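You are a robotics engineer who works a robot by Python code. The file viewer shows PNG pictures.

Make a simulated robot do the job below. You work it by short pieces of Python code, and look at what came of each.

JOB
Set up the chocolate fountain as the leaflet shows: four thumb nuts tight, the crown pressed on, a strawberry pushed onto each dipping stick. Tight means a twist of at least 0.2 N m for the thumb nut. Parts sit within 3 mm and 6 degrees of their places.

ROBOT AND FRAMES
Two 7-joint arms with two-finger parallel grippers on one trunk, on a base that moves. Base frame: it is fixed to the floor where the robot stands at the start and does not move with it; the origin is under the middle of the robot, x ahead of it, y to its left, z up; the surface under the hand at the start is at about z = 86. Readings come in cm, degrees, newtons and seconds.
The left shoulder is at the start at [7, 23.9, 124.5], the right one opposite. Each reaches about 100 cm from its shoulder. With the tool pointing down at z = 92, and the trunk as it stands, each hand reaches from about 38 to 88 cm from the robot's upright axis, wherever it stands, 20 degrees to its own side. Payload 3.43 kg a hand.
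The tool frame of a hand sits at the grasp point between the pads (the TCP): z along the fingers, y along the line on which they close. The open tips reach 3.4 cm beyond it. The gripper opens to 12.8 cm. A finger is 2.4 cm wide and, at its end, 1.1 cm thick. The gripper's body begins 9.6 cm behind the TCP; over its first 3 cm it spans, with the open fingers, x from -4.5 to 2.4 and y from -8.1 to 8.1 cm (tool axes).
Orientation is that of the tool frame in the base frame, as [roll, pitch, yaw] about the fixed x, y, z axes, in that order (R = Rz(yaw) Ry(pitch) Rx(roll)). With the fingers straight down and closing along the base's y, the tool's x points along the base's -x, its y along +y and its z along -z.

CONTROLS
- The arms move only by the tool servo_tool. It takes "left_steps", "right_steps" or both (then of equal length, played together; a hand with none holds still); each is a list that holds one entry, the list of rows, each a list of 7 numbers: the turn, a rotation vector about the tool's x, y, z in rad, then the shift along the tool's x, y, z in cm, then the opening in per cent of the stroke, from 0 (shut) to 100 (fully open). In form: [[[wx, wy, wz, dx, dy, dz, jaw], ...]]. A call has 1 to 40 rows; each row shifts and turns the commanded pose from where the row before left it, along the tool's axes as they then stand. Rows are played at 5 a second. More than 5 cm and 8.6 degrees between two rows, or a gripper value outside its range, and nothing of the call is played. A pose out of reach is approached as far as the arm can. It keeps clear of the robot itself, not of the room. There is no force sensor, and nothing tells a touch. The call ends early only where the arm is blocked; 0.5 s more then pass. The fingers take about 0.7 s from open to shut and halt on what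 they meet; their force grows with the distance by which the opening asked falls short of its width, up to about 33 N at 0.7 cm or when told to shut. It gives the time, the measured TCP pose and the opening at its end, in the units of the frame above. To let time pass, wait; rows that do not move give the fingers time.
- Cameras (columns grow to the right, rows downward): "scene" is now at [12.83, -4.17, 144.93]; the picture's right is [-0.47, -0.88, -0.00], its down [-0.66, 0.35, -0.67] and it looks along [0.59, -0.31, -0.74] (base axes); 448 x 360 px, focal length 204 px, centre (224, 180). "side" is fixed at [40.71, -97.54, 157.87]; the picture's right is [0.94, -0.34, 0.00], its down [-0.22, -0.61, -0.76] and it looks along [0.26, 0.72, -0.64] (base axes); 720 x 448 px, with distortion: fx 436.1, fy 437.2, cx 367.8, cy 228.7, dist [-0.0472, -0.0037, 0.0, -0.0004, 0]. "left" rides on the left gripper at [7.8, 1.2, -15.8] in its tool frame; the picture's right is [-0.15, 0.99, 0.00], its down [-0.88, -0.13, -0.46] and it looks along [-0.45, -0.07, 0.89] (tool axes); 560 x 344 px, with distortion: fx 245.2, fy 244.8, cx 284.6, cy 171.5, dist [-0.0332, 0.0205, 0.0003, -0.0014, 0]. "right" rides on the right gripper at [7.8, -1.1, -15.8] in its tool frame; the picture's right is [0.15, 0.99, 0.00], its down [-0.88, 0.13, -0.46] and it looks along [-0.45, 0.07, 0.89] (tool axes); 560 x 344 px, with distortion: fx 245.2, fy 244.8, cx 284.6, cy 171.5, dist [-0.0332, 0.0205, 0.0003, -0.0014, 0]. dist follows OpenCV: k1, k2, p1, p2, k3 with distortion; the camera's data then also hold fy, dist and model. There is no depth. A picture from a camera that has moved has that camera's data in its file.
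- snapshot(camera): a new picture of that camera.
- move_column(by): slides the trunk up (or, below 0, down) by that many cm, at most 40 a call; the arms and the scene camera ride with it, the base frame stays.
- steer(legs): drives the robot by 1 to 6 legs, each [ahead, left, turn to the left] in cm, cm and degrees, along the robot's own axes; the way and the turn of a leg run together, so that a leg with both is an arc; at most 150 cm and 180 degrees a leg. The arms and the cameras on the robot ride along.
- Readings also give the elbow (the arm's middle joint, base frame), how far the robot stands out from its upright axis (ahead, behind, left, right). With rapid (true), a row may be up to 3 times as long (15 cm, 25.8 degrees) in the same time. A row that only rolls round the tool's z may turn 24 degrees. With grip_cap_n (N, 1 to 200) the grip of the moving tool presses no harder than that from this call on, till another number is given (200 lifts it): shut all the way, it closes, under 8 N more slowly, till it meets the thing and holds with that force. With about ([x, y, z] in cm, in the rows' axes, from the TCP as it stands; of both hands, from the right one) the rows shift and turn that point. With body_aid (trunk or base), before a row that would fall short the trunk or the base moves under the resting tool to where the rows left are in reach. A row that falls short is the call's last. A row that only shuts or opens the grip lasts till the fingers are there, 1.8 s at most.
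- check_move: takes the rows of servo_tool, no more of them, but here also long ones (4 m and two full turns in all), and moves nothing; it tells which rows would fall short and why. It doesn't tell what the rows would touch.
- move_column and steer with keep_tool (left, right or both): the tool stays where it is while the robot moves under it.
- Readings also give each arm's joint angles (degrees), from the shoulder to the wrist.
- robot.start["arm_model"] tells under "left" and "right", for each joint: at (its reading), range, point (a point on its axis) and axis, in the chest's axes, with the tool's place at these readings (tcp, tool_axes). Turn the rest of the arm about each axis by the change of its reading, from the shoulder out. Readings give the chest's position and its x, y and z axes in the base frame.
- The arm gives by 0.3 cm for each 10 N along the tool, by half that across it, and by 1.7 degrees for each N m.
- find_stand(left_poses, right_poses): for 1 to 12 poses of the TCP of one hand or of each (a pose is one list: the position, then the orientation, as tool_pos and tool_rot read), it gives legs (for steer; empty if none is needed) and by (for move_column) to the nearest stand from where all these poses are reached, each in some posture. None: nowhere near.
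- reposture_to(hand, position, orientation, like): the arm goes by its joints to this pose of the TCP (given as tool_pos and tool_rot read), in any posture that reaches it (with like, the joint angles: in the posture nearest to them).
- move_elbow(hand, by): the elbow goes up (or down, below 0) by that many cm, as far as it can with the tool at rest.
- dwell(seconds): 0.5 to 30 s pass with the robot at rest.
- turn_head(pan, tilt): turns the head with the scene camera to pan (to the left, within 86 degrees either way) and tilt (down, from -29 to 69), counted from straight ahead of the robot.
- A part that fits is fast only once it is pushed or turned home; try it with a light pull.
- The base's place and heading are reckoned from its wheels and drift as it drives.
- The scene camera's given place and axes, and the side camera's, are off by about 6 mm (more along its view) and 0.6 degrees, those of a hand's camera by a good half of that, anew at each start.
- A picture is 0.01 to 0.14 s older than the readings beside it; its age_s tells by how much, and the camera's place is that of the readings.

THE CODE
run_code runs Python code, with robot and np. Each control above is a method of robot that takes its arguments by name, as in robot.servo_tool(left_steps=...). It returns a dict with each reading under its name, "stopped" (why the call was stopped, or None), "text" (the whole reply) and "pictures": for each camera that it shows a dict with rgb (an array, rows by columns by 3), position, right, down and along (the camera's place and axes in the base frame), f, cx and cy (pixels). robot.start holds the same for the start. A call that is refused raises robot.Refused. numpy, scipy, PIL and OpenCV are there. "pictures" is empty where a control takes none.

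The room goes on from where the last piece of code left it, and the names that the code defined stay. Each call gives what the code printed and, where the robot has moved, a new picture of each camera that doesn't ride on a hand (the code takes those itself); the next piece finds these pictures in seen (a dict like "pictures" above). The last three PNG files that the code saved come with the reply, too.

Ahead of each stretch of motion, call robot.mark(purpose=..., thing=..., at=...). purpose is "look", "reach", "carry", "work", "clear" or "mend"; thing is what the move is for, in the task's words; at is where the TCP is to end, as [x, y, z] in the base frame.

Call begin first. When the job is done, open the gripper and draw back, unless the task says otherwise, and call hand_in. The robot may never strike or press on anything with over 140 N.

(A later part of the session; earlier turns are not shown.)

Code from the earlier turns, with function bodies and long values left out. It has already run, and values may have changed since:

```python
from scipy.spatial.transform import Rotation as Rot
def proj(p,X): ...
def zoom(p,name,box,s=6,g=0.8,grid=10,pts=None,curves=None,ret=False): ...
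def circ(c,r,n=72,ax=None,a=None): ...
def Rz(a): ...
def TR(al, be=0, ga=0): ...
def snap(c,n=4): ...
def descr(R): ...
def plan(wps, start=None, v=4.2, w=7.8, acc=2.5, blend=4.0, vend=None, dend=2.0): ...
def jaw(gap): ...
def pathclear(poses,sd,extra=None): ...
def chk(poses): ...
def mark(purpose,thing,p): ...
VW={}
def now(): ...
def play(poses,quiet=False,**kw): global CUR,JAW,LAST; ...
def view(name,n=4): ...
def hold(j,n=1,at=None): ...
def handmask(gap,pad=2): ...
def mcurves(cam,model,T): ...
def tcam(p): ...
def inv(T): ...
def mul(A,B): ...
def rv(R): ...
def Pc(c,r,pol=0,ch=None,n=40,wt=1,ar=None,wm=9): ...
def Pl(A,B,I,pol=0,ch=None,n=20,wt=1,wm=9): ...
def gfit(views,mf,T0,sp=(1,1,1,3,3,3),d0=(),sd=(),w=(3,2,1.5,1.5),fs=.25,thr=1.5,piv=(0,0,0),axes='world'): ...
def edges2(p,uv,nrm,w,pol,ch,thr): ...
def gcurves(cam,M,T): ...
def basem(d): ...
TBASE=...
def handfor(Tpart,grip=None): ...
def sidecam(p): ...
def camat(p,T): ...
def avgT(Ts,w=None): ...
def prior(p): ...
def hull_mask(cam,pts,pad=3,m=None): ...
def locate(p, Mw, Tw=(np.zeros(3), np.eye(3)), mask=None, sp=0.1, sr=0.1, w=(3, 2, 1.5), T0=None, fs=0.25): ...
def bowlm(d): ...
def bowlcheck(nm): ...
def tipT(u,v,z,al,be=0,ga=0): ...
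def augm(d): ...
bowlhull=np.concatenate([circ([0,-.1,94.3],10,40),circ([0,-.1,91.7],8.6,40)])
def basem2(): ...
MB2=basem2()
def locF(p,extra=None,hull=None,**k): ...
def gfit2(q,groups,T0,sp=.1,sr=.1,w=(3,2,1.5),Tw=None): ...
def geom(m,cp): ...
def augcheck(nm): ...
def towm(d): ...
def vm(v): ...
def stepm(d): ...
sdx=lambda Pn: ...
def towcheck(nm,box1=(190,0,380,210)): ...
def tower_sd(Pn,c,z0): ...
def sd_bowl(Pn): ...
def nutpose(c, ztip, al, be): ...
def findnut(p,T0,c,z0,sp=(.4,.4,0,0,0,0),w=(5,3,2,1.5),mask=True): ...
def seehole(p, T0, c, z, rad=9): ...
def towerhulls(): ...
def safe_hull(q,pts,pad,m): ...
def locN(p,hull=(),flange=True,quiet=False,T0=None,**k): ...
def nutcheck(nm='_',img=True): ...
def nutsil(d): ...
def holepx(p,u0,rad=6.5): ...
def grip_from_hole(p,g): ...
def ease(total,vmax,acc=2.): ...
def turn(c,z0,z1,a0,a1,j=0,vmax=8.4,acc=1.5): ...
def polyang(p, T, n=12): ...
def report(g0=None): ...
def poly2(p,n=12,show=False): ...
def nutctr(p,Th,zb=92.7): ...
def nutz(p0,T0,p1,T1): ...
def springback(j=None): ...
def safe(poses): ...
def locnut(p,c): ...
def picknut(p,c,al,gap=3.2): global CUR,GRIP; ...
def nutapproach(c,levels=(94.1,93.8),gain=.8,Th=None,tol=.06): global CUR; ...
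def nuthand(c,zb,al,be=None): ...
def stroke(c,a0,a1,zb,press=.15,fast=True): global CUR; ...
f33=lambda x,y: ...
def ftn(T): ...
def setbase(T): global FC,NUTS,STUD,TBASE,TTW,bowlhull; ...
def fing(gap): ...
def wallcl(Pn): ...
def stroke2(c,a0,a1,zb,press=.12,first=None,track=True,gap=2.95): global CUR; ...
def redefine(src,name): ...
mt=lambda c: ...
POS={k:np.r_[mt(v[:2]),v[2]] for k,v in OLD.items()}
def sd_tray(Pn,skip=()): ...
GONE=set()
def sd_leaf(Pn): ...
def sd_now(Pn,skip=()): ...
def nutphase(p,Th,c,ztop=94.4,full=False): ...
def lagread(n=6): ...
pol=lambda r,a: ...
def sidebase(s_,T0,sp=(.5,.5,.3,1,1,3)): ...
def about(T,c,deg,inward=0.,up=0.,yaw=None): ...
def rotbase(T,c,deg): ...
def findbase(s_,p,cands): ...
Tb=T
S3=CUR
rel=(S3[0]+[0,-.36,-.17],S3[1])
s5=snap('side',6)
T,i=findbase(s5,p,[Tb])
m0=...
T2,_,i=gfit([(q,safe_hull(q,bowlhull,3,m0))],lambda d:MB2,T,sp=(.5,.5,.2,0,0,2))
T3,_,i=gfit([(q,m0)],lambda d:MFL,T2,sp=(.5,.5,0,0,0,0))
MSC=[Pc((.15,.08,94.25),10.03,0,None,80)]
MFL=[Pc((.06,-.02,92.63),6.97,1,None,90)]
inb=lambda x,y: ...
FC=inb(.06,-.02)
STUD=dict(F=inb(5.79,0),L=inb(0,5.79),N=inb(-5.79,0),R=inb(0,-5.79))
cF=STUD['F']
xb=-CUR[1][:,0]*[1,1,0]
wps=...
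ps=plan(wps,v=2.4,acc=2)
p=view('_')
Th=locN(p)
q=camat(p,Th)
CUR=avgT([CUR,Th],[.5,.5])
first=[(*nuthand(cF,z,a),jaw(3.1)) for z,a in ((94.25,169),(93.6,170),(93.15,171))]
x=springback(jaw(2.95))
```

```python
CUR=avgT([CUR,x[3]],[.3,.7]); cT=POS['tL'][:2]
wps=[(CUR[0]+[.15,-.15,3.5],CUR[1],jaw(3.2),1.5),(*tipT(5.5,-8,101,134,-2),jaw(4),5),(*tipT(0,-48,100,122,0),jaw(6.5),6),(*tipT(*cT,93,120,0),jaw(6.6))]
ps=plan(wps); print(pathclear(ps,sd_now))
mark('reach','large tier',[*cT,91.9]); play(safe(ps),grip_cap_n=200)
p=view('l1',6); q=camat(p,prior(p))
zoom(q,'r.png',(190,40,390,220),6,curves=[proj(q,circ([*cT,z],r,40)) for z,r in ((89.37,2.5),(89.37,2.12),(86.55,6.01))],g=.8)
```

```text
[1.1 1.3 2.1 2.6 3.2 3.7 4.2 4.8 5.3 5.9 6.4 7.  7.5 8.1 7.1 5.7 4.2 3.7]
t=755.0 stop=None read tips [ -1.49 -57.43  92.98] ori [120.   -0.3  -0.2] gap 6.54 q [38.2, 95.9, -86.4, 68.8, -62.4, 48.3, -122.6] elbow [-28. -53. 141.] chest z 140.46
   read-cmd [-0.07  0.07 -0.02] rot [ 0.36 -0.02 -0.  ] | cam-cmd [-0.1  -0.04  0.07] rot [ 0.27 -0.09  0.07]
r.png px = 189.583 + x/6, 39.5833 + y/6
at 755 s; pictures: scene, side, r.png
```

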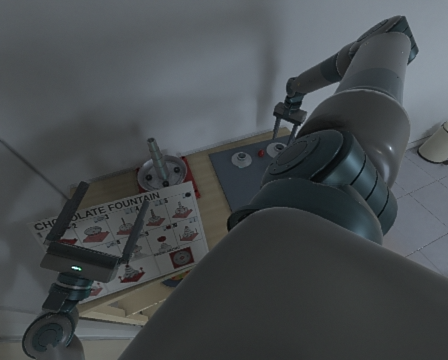

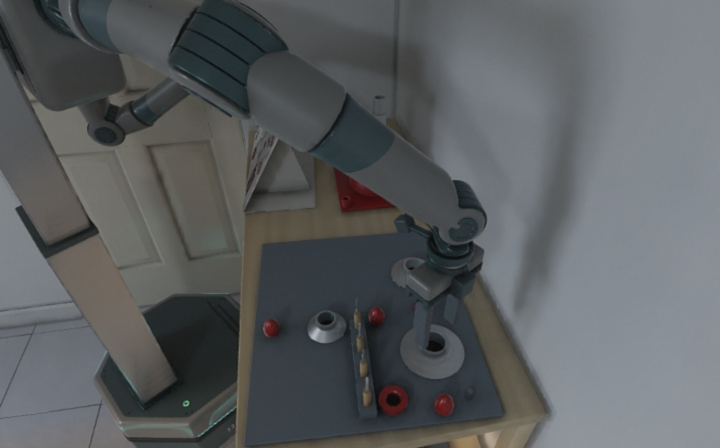

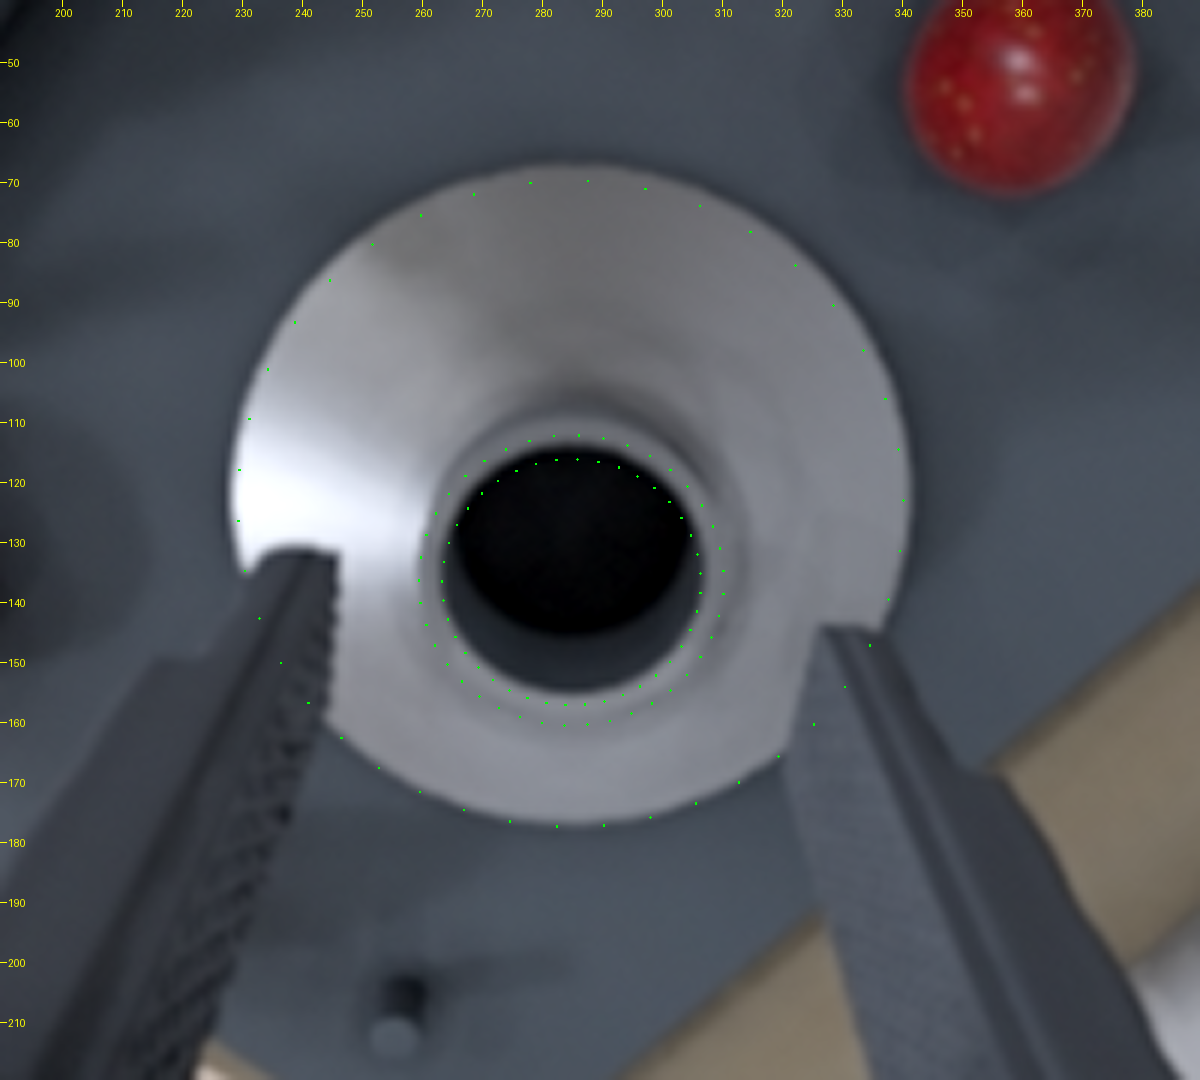

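```python
def tierM(d):
    rb,ht,hb,rs=d
    return [Pc((0,0,ht),rb,-1,None,48,1,wm=3),Pc((0,0,hb),rb,-1,None,20,1,('far',45),wm=3),Pc((0,0,.12),rs,1,None,72,1)]
qs=sidecam(VW['side2'])
T,d,i=gfit([(q,handmask(p['gap'],2))],tierM,(np.r_[cT+[-.1,.2],86.5],np.eye(3)),sp=(.5,.5,0,0,0,0),d0=(2.12,2.87,.6,6.01),sd=(.1,.3,.6,.2)); print(T[0],d,i)
TL=T; DL=d
zoom(q,'r.png',(240,90,330,180),10,curves=gcurves(q,tierM(d),T),g=.6)
zoom(qs,'s.png',(395,318,470,385),14,curves=[proj(qs,circ([*(T[0][:2]+[0,0]),z],r,40)) for z,r in ((89.37,2.5),(88.4,2.55),(86.6,6.05))],g=1)
```

```text
[ -1.54 -57.36  86.5 ] [2.15 2.79 0.1  6.07] {'n': 125, 'inl': 125, 'med': 0.12, 'sd': [0.005, 0.005, 0.0, 0.0, 0.0, 0.0, 0.004, 0.024, 0.031, 0.004]}
r.png px = 239.55 + x/10, 89.55 + y/10
s.png px = 394.536 + x/14, 317.536 + y/14
at 755 s; pictures: r.png, s.png
```

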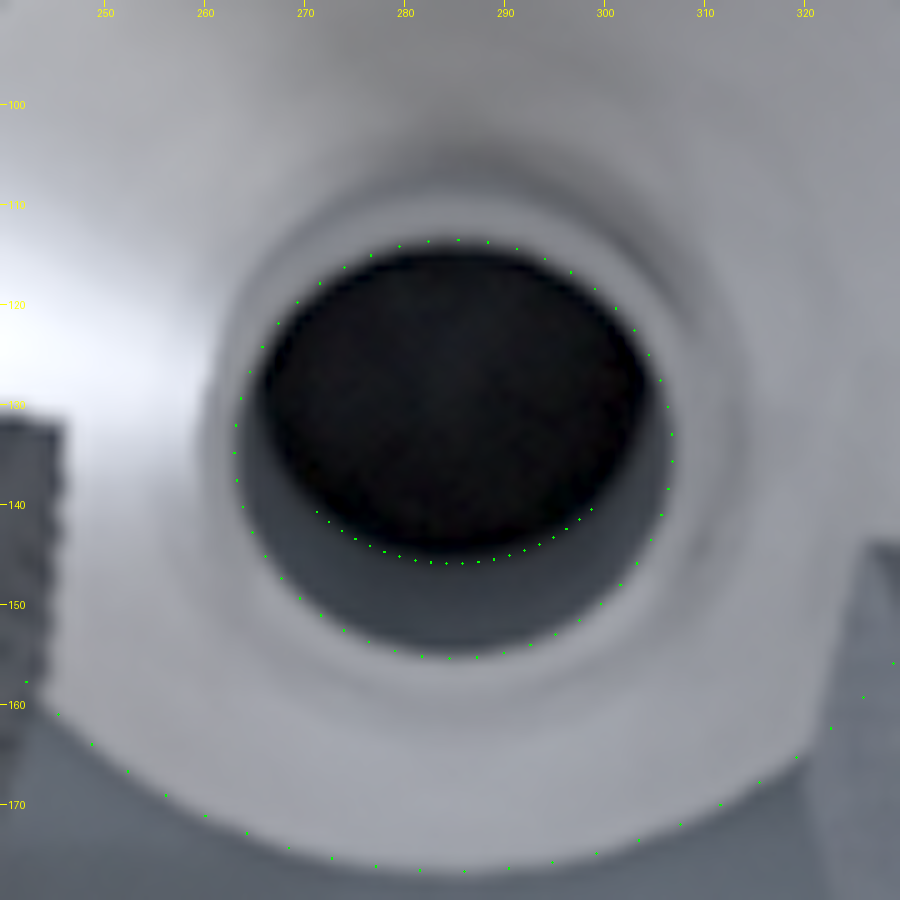

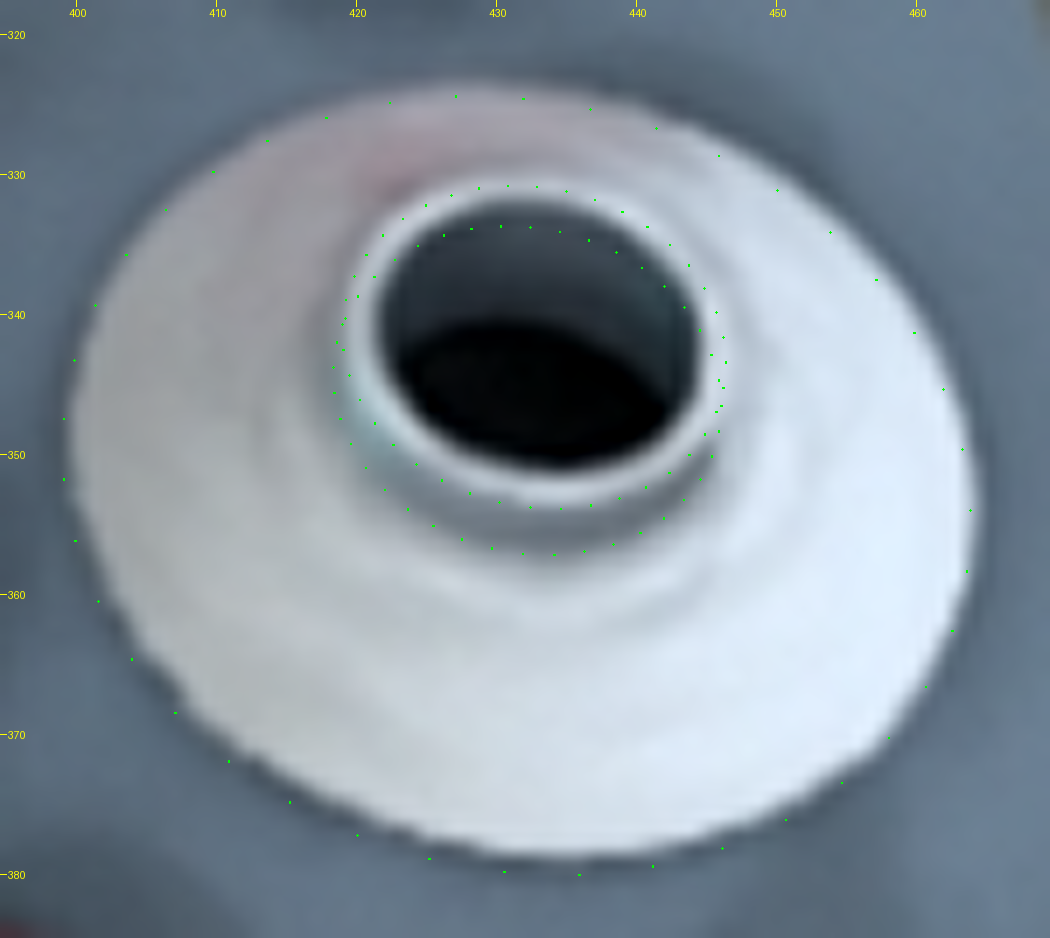

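```python
def tierM(d):
    rb,ht,hb,rs=d
    return [Pc((0,0,ht),rb,-1,None,48,1,wm=3),Pc((0,0,.12),rs,1,None,72,1)]
T0=prior(p); CUR=(CUR[0]*.2+T0[0]*.8,avgT([CUR,T0])[1]); cT=TL[0][:2]
G=tipT(*cT,88.48,120,0)
play(safe(plan([(G[0]+[0,0,1.5],G[1],jaw(6.2),1),(*G,jaw(5.8))],v=1.8,acc=2)))
p=view('_'); T0=prior(p); q=camat(p,T0)
T,_,i=gfit([(q,handmask(p['gap'],2))],lambda d:tierM(DL),TL,sp=(.5,.5,.3,0,0,0)); g0=mul(inv(T0),T); print('before closing',g0[0],i)
play(hold(0,1),grip_cap_n=20); p=view('l2'); 
def gripfit(p,M,g,sp=(.3,.3,.15,1.5,1.5,0),piv=(0,0,2.4),hull=None):
    tc=tcam(p); m=handmask(p['gap'],2)
    if hull is not None: m=m|hull
    T,_,i=gfit([(tc,m)],lambda d:M,g,sp=sp,piv=piv); print('in tool',T[0],'tilt',rv(T[1]@g[1].T),i['n'],i['inl'],i['med'],i['sd']); return T
GRIP=gripfit(p,tierM(DL),g0); print(p['gap'])
zoom(tcam(p),'r.png',(190,60,390,230),6,curves=gcurves(tcam(p),tierM(DL),GRIP),g=.8)
```

```text
t=757.0 stop=None read tips [ -1.58 -57.33  88.49] ori [120.1   0.1   0.2] gap 5.8 q [35.8, 91.2, -88.8, 64.5, -59.6, 44.4, -124.6] elbow [-26. -52. 139.] chest z 140.46
   read-cmd [-0.03  0.04  0.01] rot [-0.19  0.12  0.1 ] | cam-cmd [-0.11  0.05 -0.02] rot [-0.3   0.08  0.07]
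before closing [-0.03  0.1   5.31] {'n': 99, 'inl': 99, 'med': 0.12, 'sd': [0.004, 0.004, 0.012, 0.0, 0.0, 0.0]}
t=757.7 stop=None read tips [ -1.54 -57.31  88.47] ori [120.    0.1   0.1] gap 5.0 q [35.8, 91.2, -88.8, 64.5, -59.4, 44.3, -124.7] elbow [-26. -52. 139.] chest z 140.46
   read-cmd [-0.    0.06 -0.01] rot [-0.14  0.04 -0.  ] | cam-cmd [-0.08  0.07 -0.05] rot [-0.23  0.02  0.01]
in tool [-0.03  0.02  5.29] tilt [ 0.15 -0.17  0.  ] 95 95 0.12 [0.005, 0.005, 0.012, 0.122, 0.09, 0.0]
5.0
r.png px = 189.583 + x/6, 59.5833 + y/6
at 758 s; pictures: scene, side, r.png
```

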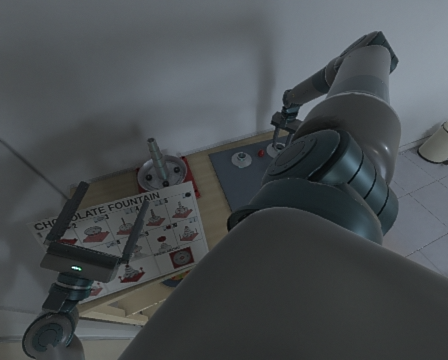

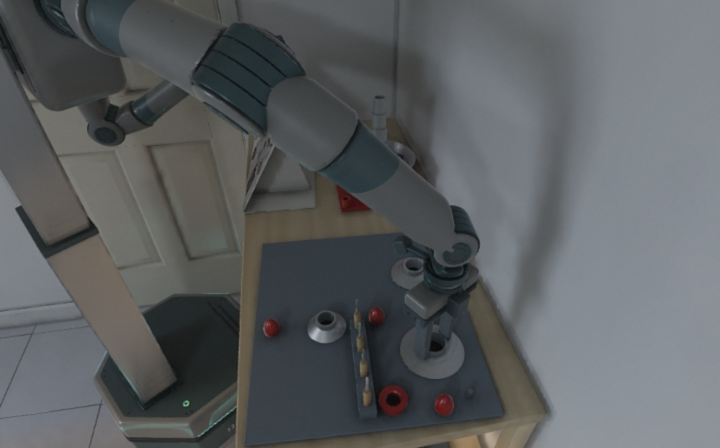

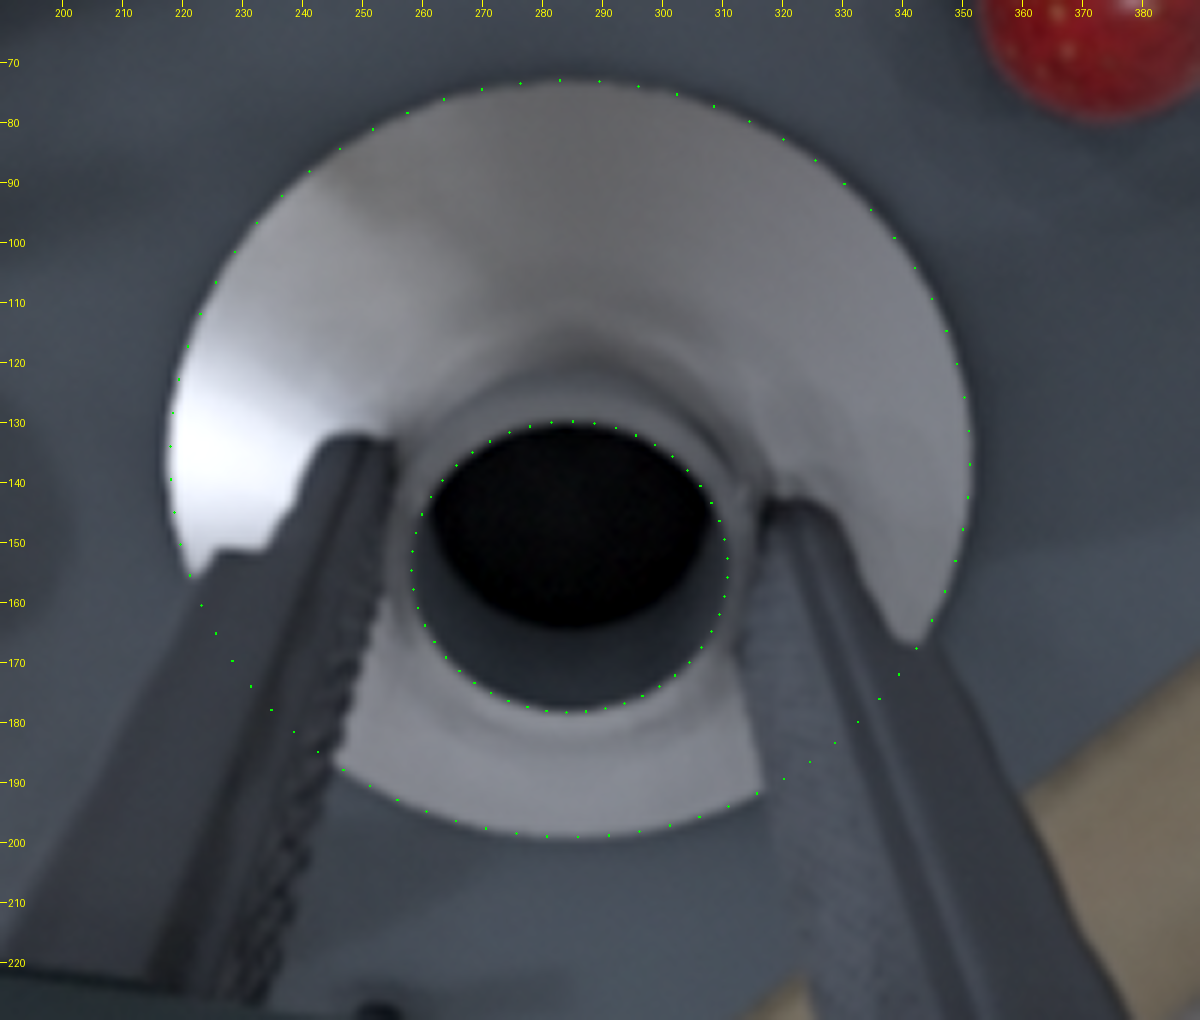

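```python
GONE.add('tL')
def parthand(c,zb,al): 
    R=TR(al,0); Rp=R@GRIP[1]; ax=Rp[:,2]; w=np.cross(ax,[0,0,1.]); R=Rot.from_rotvec(w).as_matrix()@R
    return np.r_[c,zb]-R@GRIP[0],R
def tierpts(rs): return np.concatenate([circ([0,0,0],rs,36),circ([0,0,0],2,12)])@GRIP[1].T+GRIP[0]
B=parthand(FC,113.3,120)
wps=[(CUR[0]+[0,.3,8],CUR[1],0,5),(*parthand(FC+[-.3,-15],117.5,120),0,9),(B[0]+[0,0,3],B[1],0,2.5),(*B,0)]
ps=plan(wps,v=4); print(pathclear([(a,b,jaw(5)) for a,b,_ in ps],sd_now,tierpts(6.1)))
chk(ps+plan([(*parthand(FC,99.6,120),0)],start=ps[-1]))
mark('carry','large tier',parthand(FC,99.7,120)[0]); play(safe(ps))
p=view('l3',6); GRIP=gripfit(p,tierM(DL),GRIP)
def tierhull(Th,rs,rb=2.6): T=mul(Th,GRIP); return np.concatenate([circ([0,0,0],rs+.05,36),circ([0,0,2.9],rb,16)])@T[1].T+T[0]
Th=locN(p,hull=[tierhull(prior(p),6.1)]); q=camat(p,Th); T=mul(Th,GRIP); print(T[0],rv(T[1])[:2],FC)
zoom(q,'r.png',(170,20,400,230),5,curves=gcurves(q,MB2+MSC,TBASE)+[proj(q,circ([*FC,111.75],r,30)) for r in (1.2,1.5)],g=.8)
```

```text
[2.2 2.1 3.6 6.  6.9 8.1 9.1 9.1 9.  8.9 8.8 8.7 8.6 8.5 8.4 6.9 5.2 4.9 4.5 2.5 1.6]
27 rows: every row is in reach
t=763.0 stop=None read tips [ -0.07  -0.53 115.15] ori [120.   -0.    0.2] gap 4.97 q [76.3, 57.5, -67.8, 100.1, -95.6, 101.7, -44.4] elbow [-11. -31. 136.] chest z 140.85
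   read-cmd [-0.01  0.09 -0.04] rot [-0.08  0.11  0.  ] | cam-cmd [0.12 0.01 0.03] rot [-0.16  0.08  0.1 ]
in tool [-0.02  0.02  5.29] tilt [-0.11  0.12 -0.  ] 71 63 0.13 [0.007, 0.01, 0.014, 0.207, 0.13, 0.0]
hand-prior [ 0.12 -0.01 -0.16] [ 0.03 -0.05 -0.07] hand-cmd [ 0.17  0.03 -0.17] [-0.1   0.05 -0.02] 153 0.13
[  0.13  -0.59 113.13] [0.06 0.02] [-0.02 -0.63]
r.png px = 169.6 + x/5, 19.6 + y/5
at 763 s; pictures: scene, side, r.png
```

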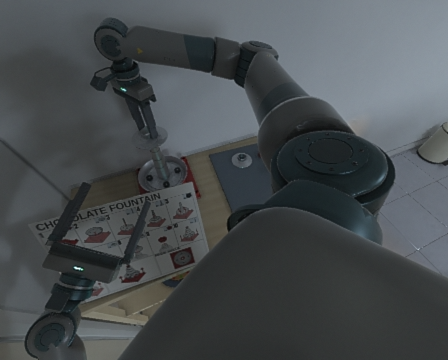

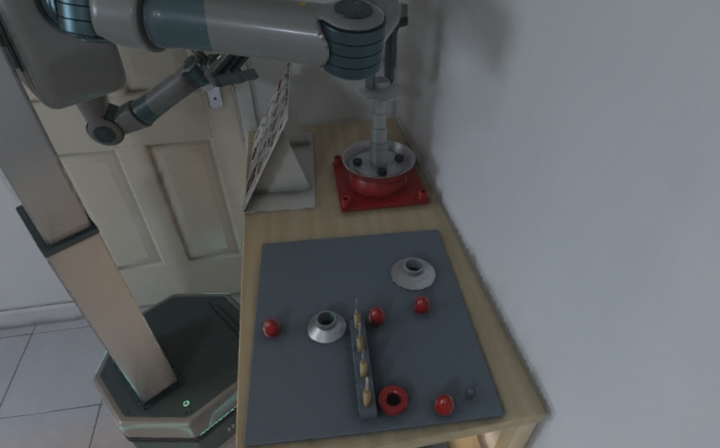

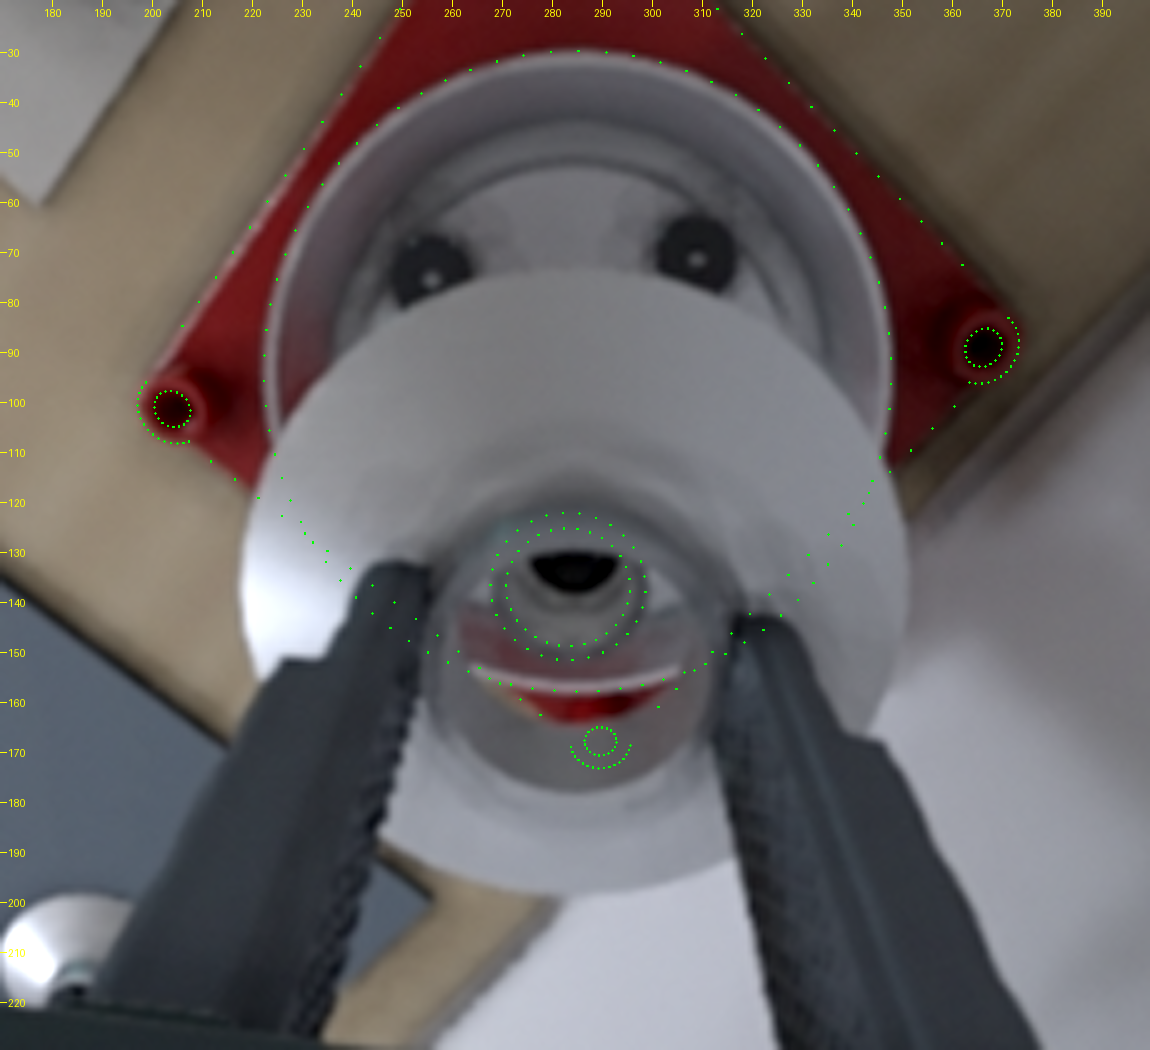

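```python
CUR=avgT([CUR,Th],[.3,.7])
play(safe(plan([(*parthand(FC,104.3,120),0)],v=2.4,acc=2)))
p=view('l4',6); GRIP=gripfit(p,tierM(DL)[1:],GRIP,sp=(.1,.1,.05,.3,.3,0))
Th=locN(p,hull=[tierhull(prior(p),6.1)]); q=camat(p,Th); T=mul(Th,GRIP); print(T[0],rv(T[1])[:2],FC)
zoom(q,'r.png',(225,100,345,230),8,curves=gcurves(q,tierM(DL),T)+[proj(q,circ([*FC,z],r,30)) for r,z in ((1.2,111.75),(1.5,111.75),(1.8,107.63))],g=.8)
```

```text
t=764.7 stop=None read tips [ -0.36  -0.57 106.02] ori [120.   -0.    0.2] gap 4.97 q [68.1, 57.4, -70.2, 99.6, -101.4, 93.0, -45.1] elbow [-13. -32. 132.] chest z 140.85
   read-cmd [-0.32  0.05 -0.17] rot [ 0.08  0.08 -0.  ] | cam-cmd [-0.42  0.14 -0.16] rot [0.04 0.02 0.05]
in tool [-0.02  0.01  5.28] tilt [ 0.22  0.19 -0.  ] 43 41 0.13 [0.011, 0.014, 0.021, 0.247, 0.22, 0.0]
hand-prior [ 0.15 -0.06 -0.07] [-0.03 -0.05 -0.03] hand-cmd [-0.22  0.03 -0.24] [ 0.04 -0.   -0.01] 151 0.13
[ -0.24  -0.6  104.07] [0.09 0.29] [-0.02 -0.63]
r.png px = 224.562 + x/8, 99.5625 + y/8
at 765 s; pictures: scene, side, r.png
```

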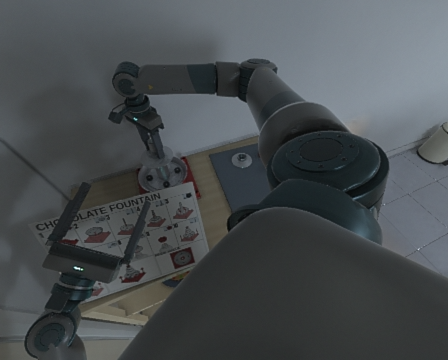

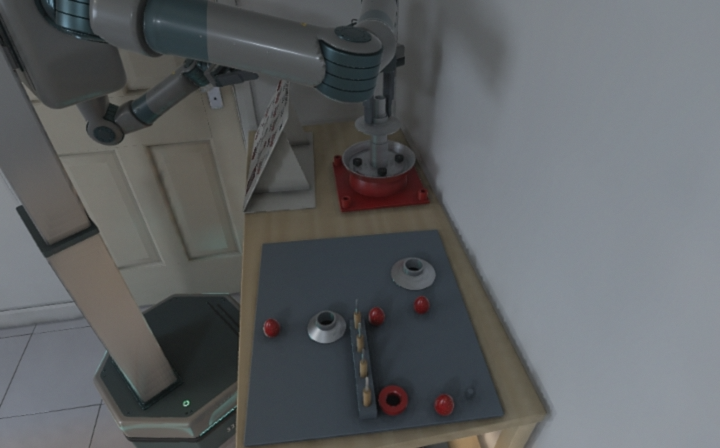

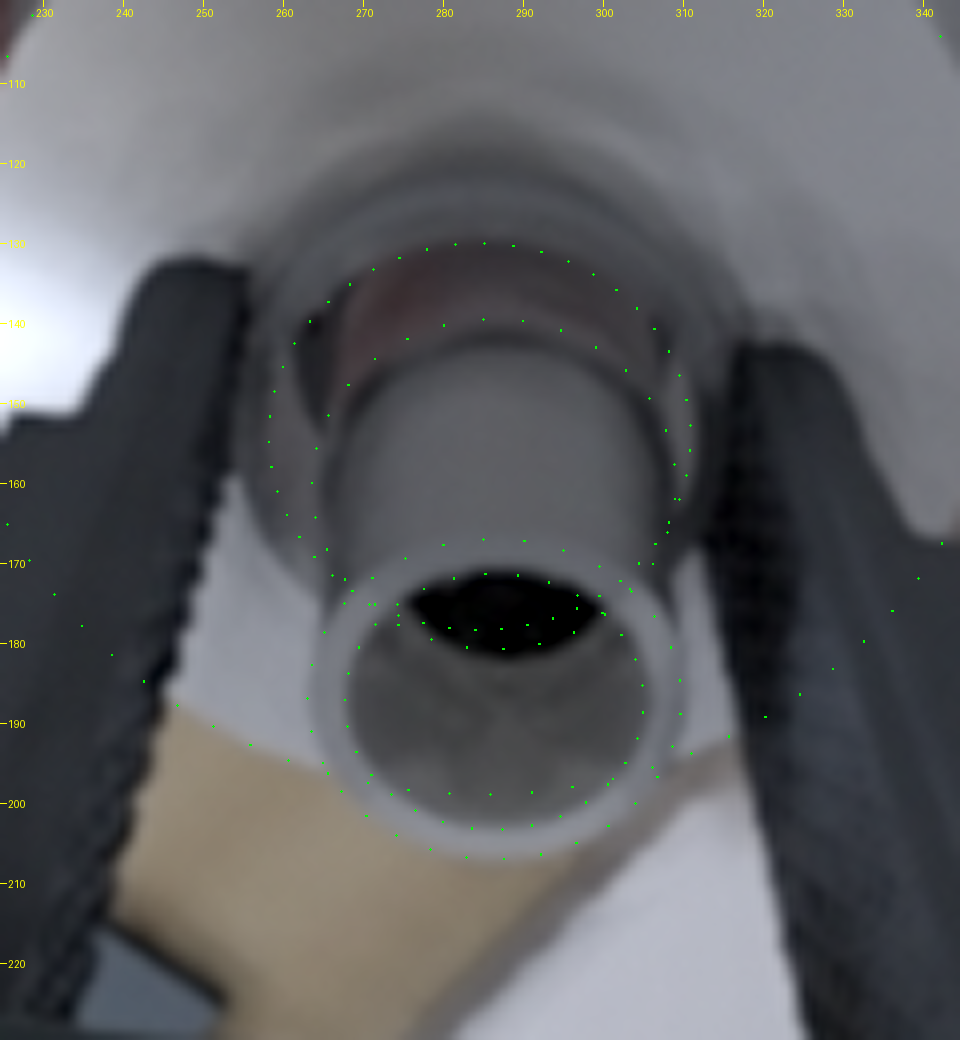

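```python
MTOP=[Pc((0,0,111.75),1.2,-1,None,36,1,wm=2),Pc((0,0,111.75),1.5,1,None,24,.7,('far',80),wm=2)]
def towertop(q,gap):
    T,_,i=gfit([(q,handmask(gap,1))],lambda d:MTOP,(np.r_[FC,0],np.eye(3)),sp=(.2,.2,0,0,0,0),thr=.8,w=(2,1.5,1.5)); return T[0][:2],(i['n'],i['med'])
print(towertop(q,5))
for k in ('k9',):
    pp=VW[k]; print(k,towertop(camat(pp,locN(pp,quiet=True)),pp['gap']))
def tiercheck(D,nm='_',img=True):
    global GRIP
    p=view(nm,6); GRIP=gripfit(p,tierM(D)[1:],GRIP,sp=(.1,.1,.15,.5,.5,0))
    Th=locN(p,hull=[tierhull(prior(p),D[3])]); q=camat(p,Th); T=mul(Th,GRIP); print('tier',T[0],'tilt',rv(T[1])[:2],'tower top',towertop(q,p['gap']))
    if img: zoom(q,'r.png',(215,90,355,240),6,curves=gcurves(q,tierM(D),T)+[proj(q,circ([*FC,z],r,30)) for r,z in ((1.2,111.75),(1.5,111.75))],g=.8)
    return Th,T
CT=FC+[.02,.01]
e=np.r_[CT-T[0][:2],103.85-T[0][2]]
play([(CUR[0]+e*t,CUR[1],0) for t in (.6,1)],quiet=True); Th,T=tiercheck(DL)
```

```text
(array([-0.01, -0.59]), (51, 0.26))
k9 (array([-0.07, -0.61]), (18, 0.21))
in tool [-0.02  0.02  5.26] tilt [0.11 0.31 0.  ] 42 41 0.12 [0.011, 0.017, 0.023, 0.303, 0.249, 0.0]
hand-prior [ 0.07 -0.06 -0.15] [-0.04 -0.06 -0.  ] hand-cmd [-0.17 -0.03 -0.21] [0.03 0.03 0.02] 148 0.13
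tier [  0.04  -0.68 103.89] tilt [0.29 0.57] tower top (array([ 0.  , -0.59]), (50, 0.24))
r.png px = 214.583 + x/6, 89.5833 + y/6
at 766 s; pictures: scene, side, r.png
```

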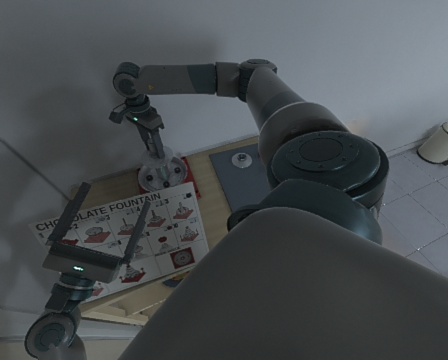

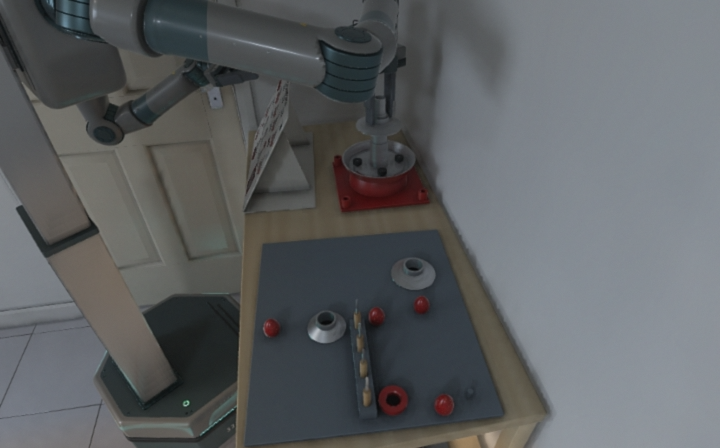

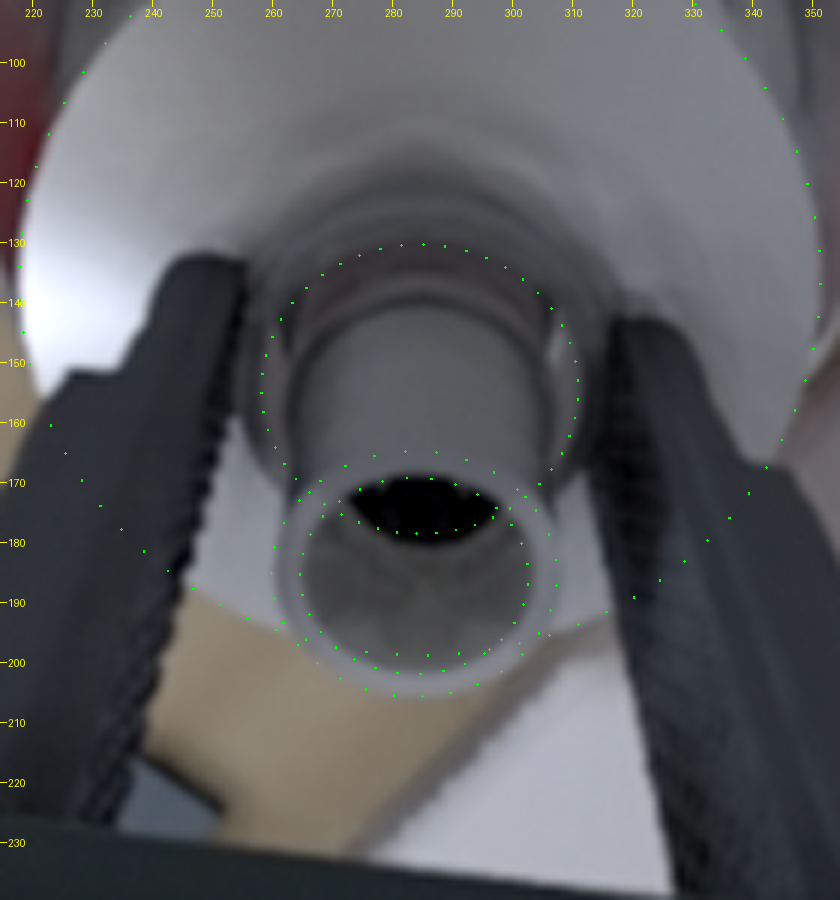

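```python
CT=np.array([-.01,-.61]); e=np.r_[CT-T[0][:2],0]
play([(CUR[0]+e*t+[0,0,z],CUR[1],0) for t,z in ((.9,-.08),(1,-.3),(1,-.6),(1,-.85))],quiet=True); Th,T=tiercheck(DL)
```

```text
in tool [-0.02  0.01  5.27] tilt [ 0.16 -0.04 -0.  ] 41 39 0.12 [0.012, 0.018, 0.023, 0.315, 0.265, 0.0]
hand-prior [ 0.13  0.01 -0.09] [-0.06 -0.02 -0.03] hand-cmd [-0.16  0.02 -0.12] [-0.1   0.01  0.02] 150 0.12
tier [  0.    -0.58 103.13] tilt [0.05 0.67] tower top (array([-0.01, -0.54]), (50, 0.25))
r.png px = 214.583 + x/6, 89.5833 + y/6
at 767 s; pictures: scene, side, r.png
```

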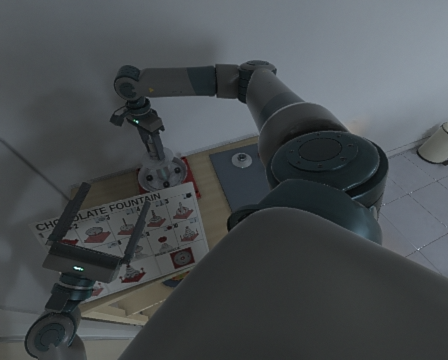

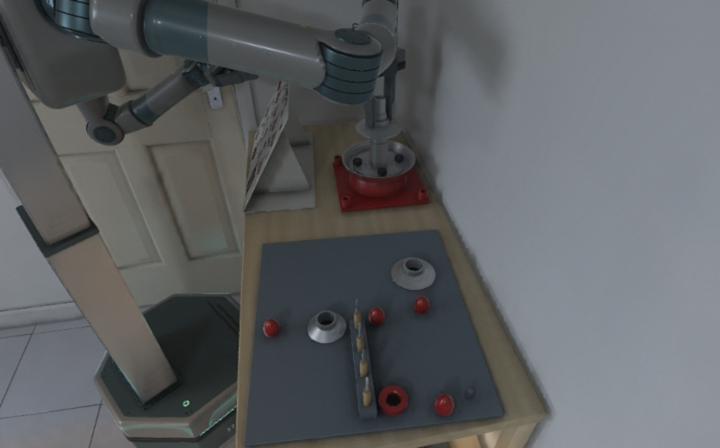

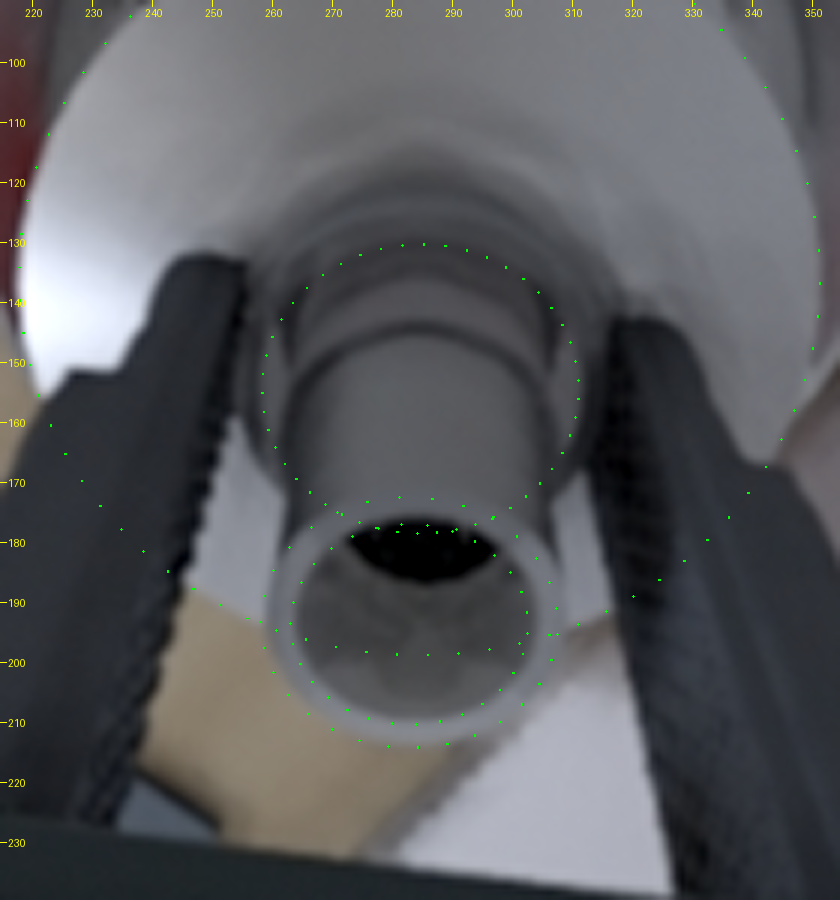

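```python
def godown(dz,dxy=(0,0),v=1.0):
    e=np.r_[dxy,dz]; play([(CUR[0]+e*t,CUR[1],0) for t in ease(max(abs(dz),.3),v,1.5)],quiet=True)
godown(-.9); Th,T=tiercheck(DL,img=False)
if T[0][2]<102.45:
    godown(99.95-T[0][2],v=1.2); Th,T=tiercheck(DL,img=False)
    godown(-.5,.5*(CT-T[0][:2]),v=.4); Th,T=tiercheck(DL)
s=snap('side',6); zoom(sidecam(s),'s.png',(335,80,425,200),8,grid=0,g=.8)
```

```text
in tool [-0.02  0.02  5.26] tilt [ 0.05 -0.18 -0.  ] 44 42 0.12 [0.012, 0.018, 0.022, 0.308, 0.264, 0.0]
hand-prior [ 0.12 -0.03 -0.14] [-0.01 -0.06 -0.02] hand-cmd [-0.14  0.01 -0.07] [-0.06 -0.02  0.02] 153 0.13
tier [  0.03  -0.58 102.29] tilt [-0.09  0.59] tower top (array([ 0.  , -0.58]), (45, 0.27))
in tool [-0.02  0.02  5.27] tilt [ 0.09  0.05 -0.  ] 41 37 0.11 [0.017, 0.019, 0.028, 0.331, 0.432, 0.0]
hand-prior [ 0.08 -0.03 -0.1 ] [-0.   -0.04 -0.07] hand-cmd [-0.16  0.01 -0.15] [-0.07 -0.03  0.04] 150 0.13
tier [ 0.01 -0.58 99.86] tilt [-0.11  0.69] tower top (array([-0.06, -0.51]), (14, 0.13))
in tool [-0.02  0.02  5.27] tilt [0.1  0.17 0.  ] 40 38 0.12 [0.013, 0.018, 0.025, 0.325, 0.335, 0.0]
hand-prior [ 0.01 -0.02 -0.16] [-0.04 -0.   -0.01] hand-cmd [-0.15  0.02  0.  ] [ 0.   -0.14  0.03] 150 0.13
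tier [ 0.03 -0.58 99.51] tilt [0.06 0.75] tower top (array([-0.12, -0.61]), (7, 0.37))
r.png px = 214.583 + x/6, 89.5833 + y/6
s.png px = 334.562 + x/8, 79.5625 + y/8
at 770 s; pictures: scene, side, r.png, s.png
```

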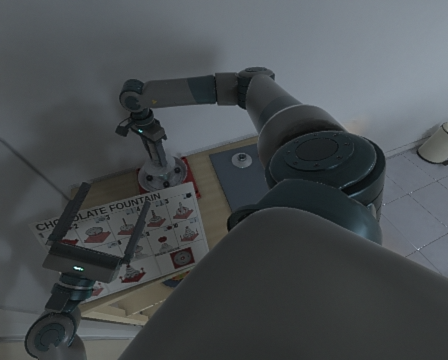

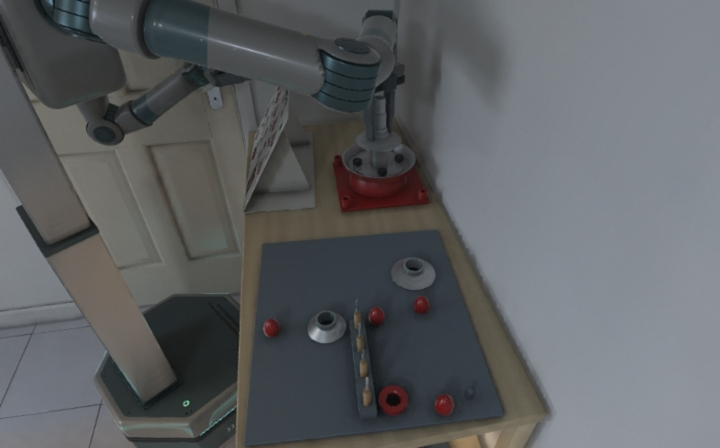

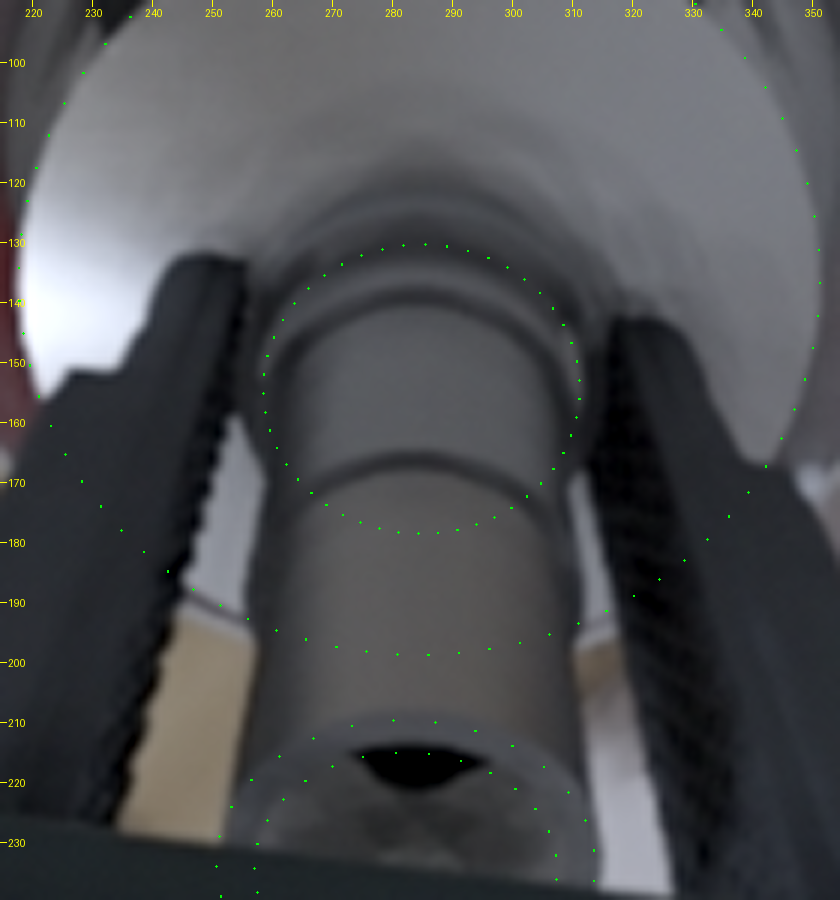

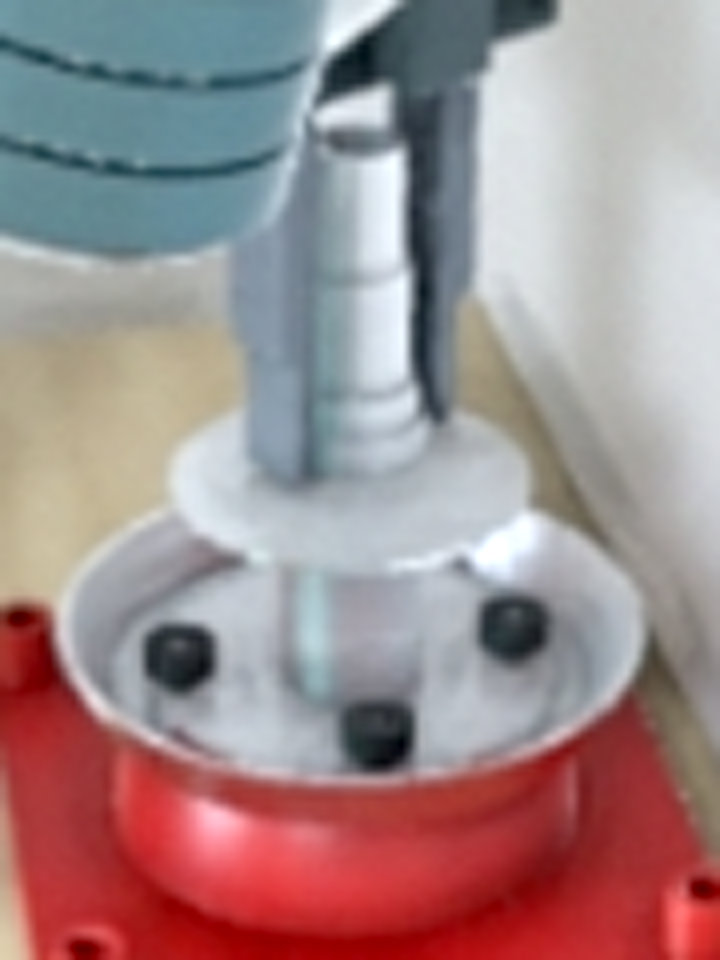

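```python
godown(-.3,v=.3); Th,T=tiercheck(DL,img=False)
```

```text
in tool [-0.02  0.02  5.27] tilt [ 0.08 -0.02 -0.  ] 40 38 0.12 [0.013, 0.018, 0.024, 0.324, 0.324, 0.0]
hand-prior [ 0.01 -0.02 -0.16] [-0.02 -0.03 -0.04] hand-cmd [-0.15  0.02  0.3 ] [ 0.05 -0.17 -0.  ] 149 0.14
tier [ 0.03 -0.58 99.52] tilt [0.06 0.78] tower top (array([-0.11, -0.59]), (8, 0.39))
at 771 s; pictures: scene, side
```

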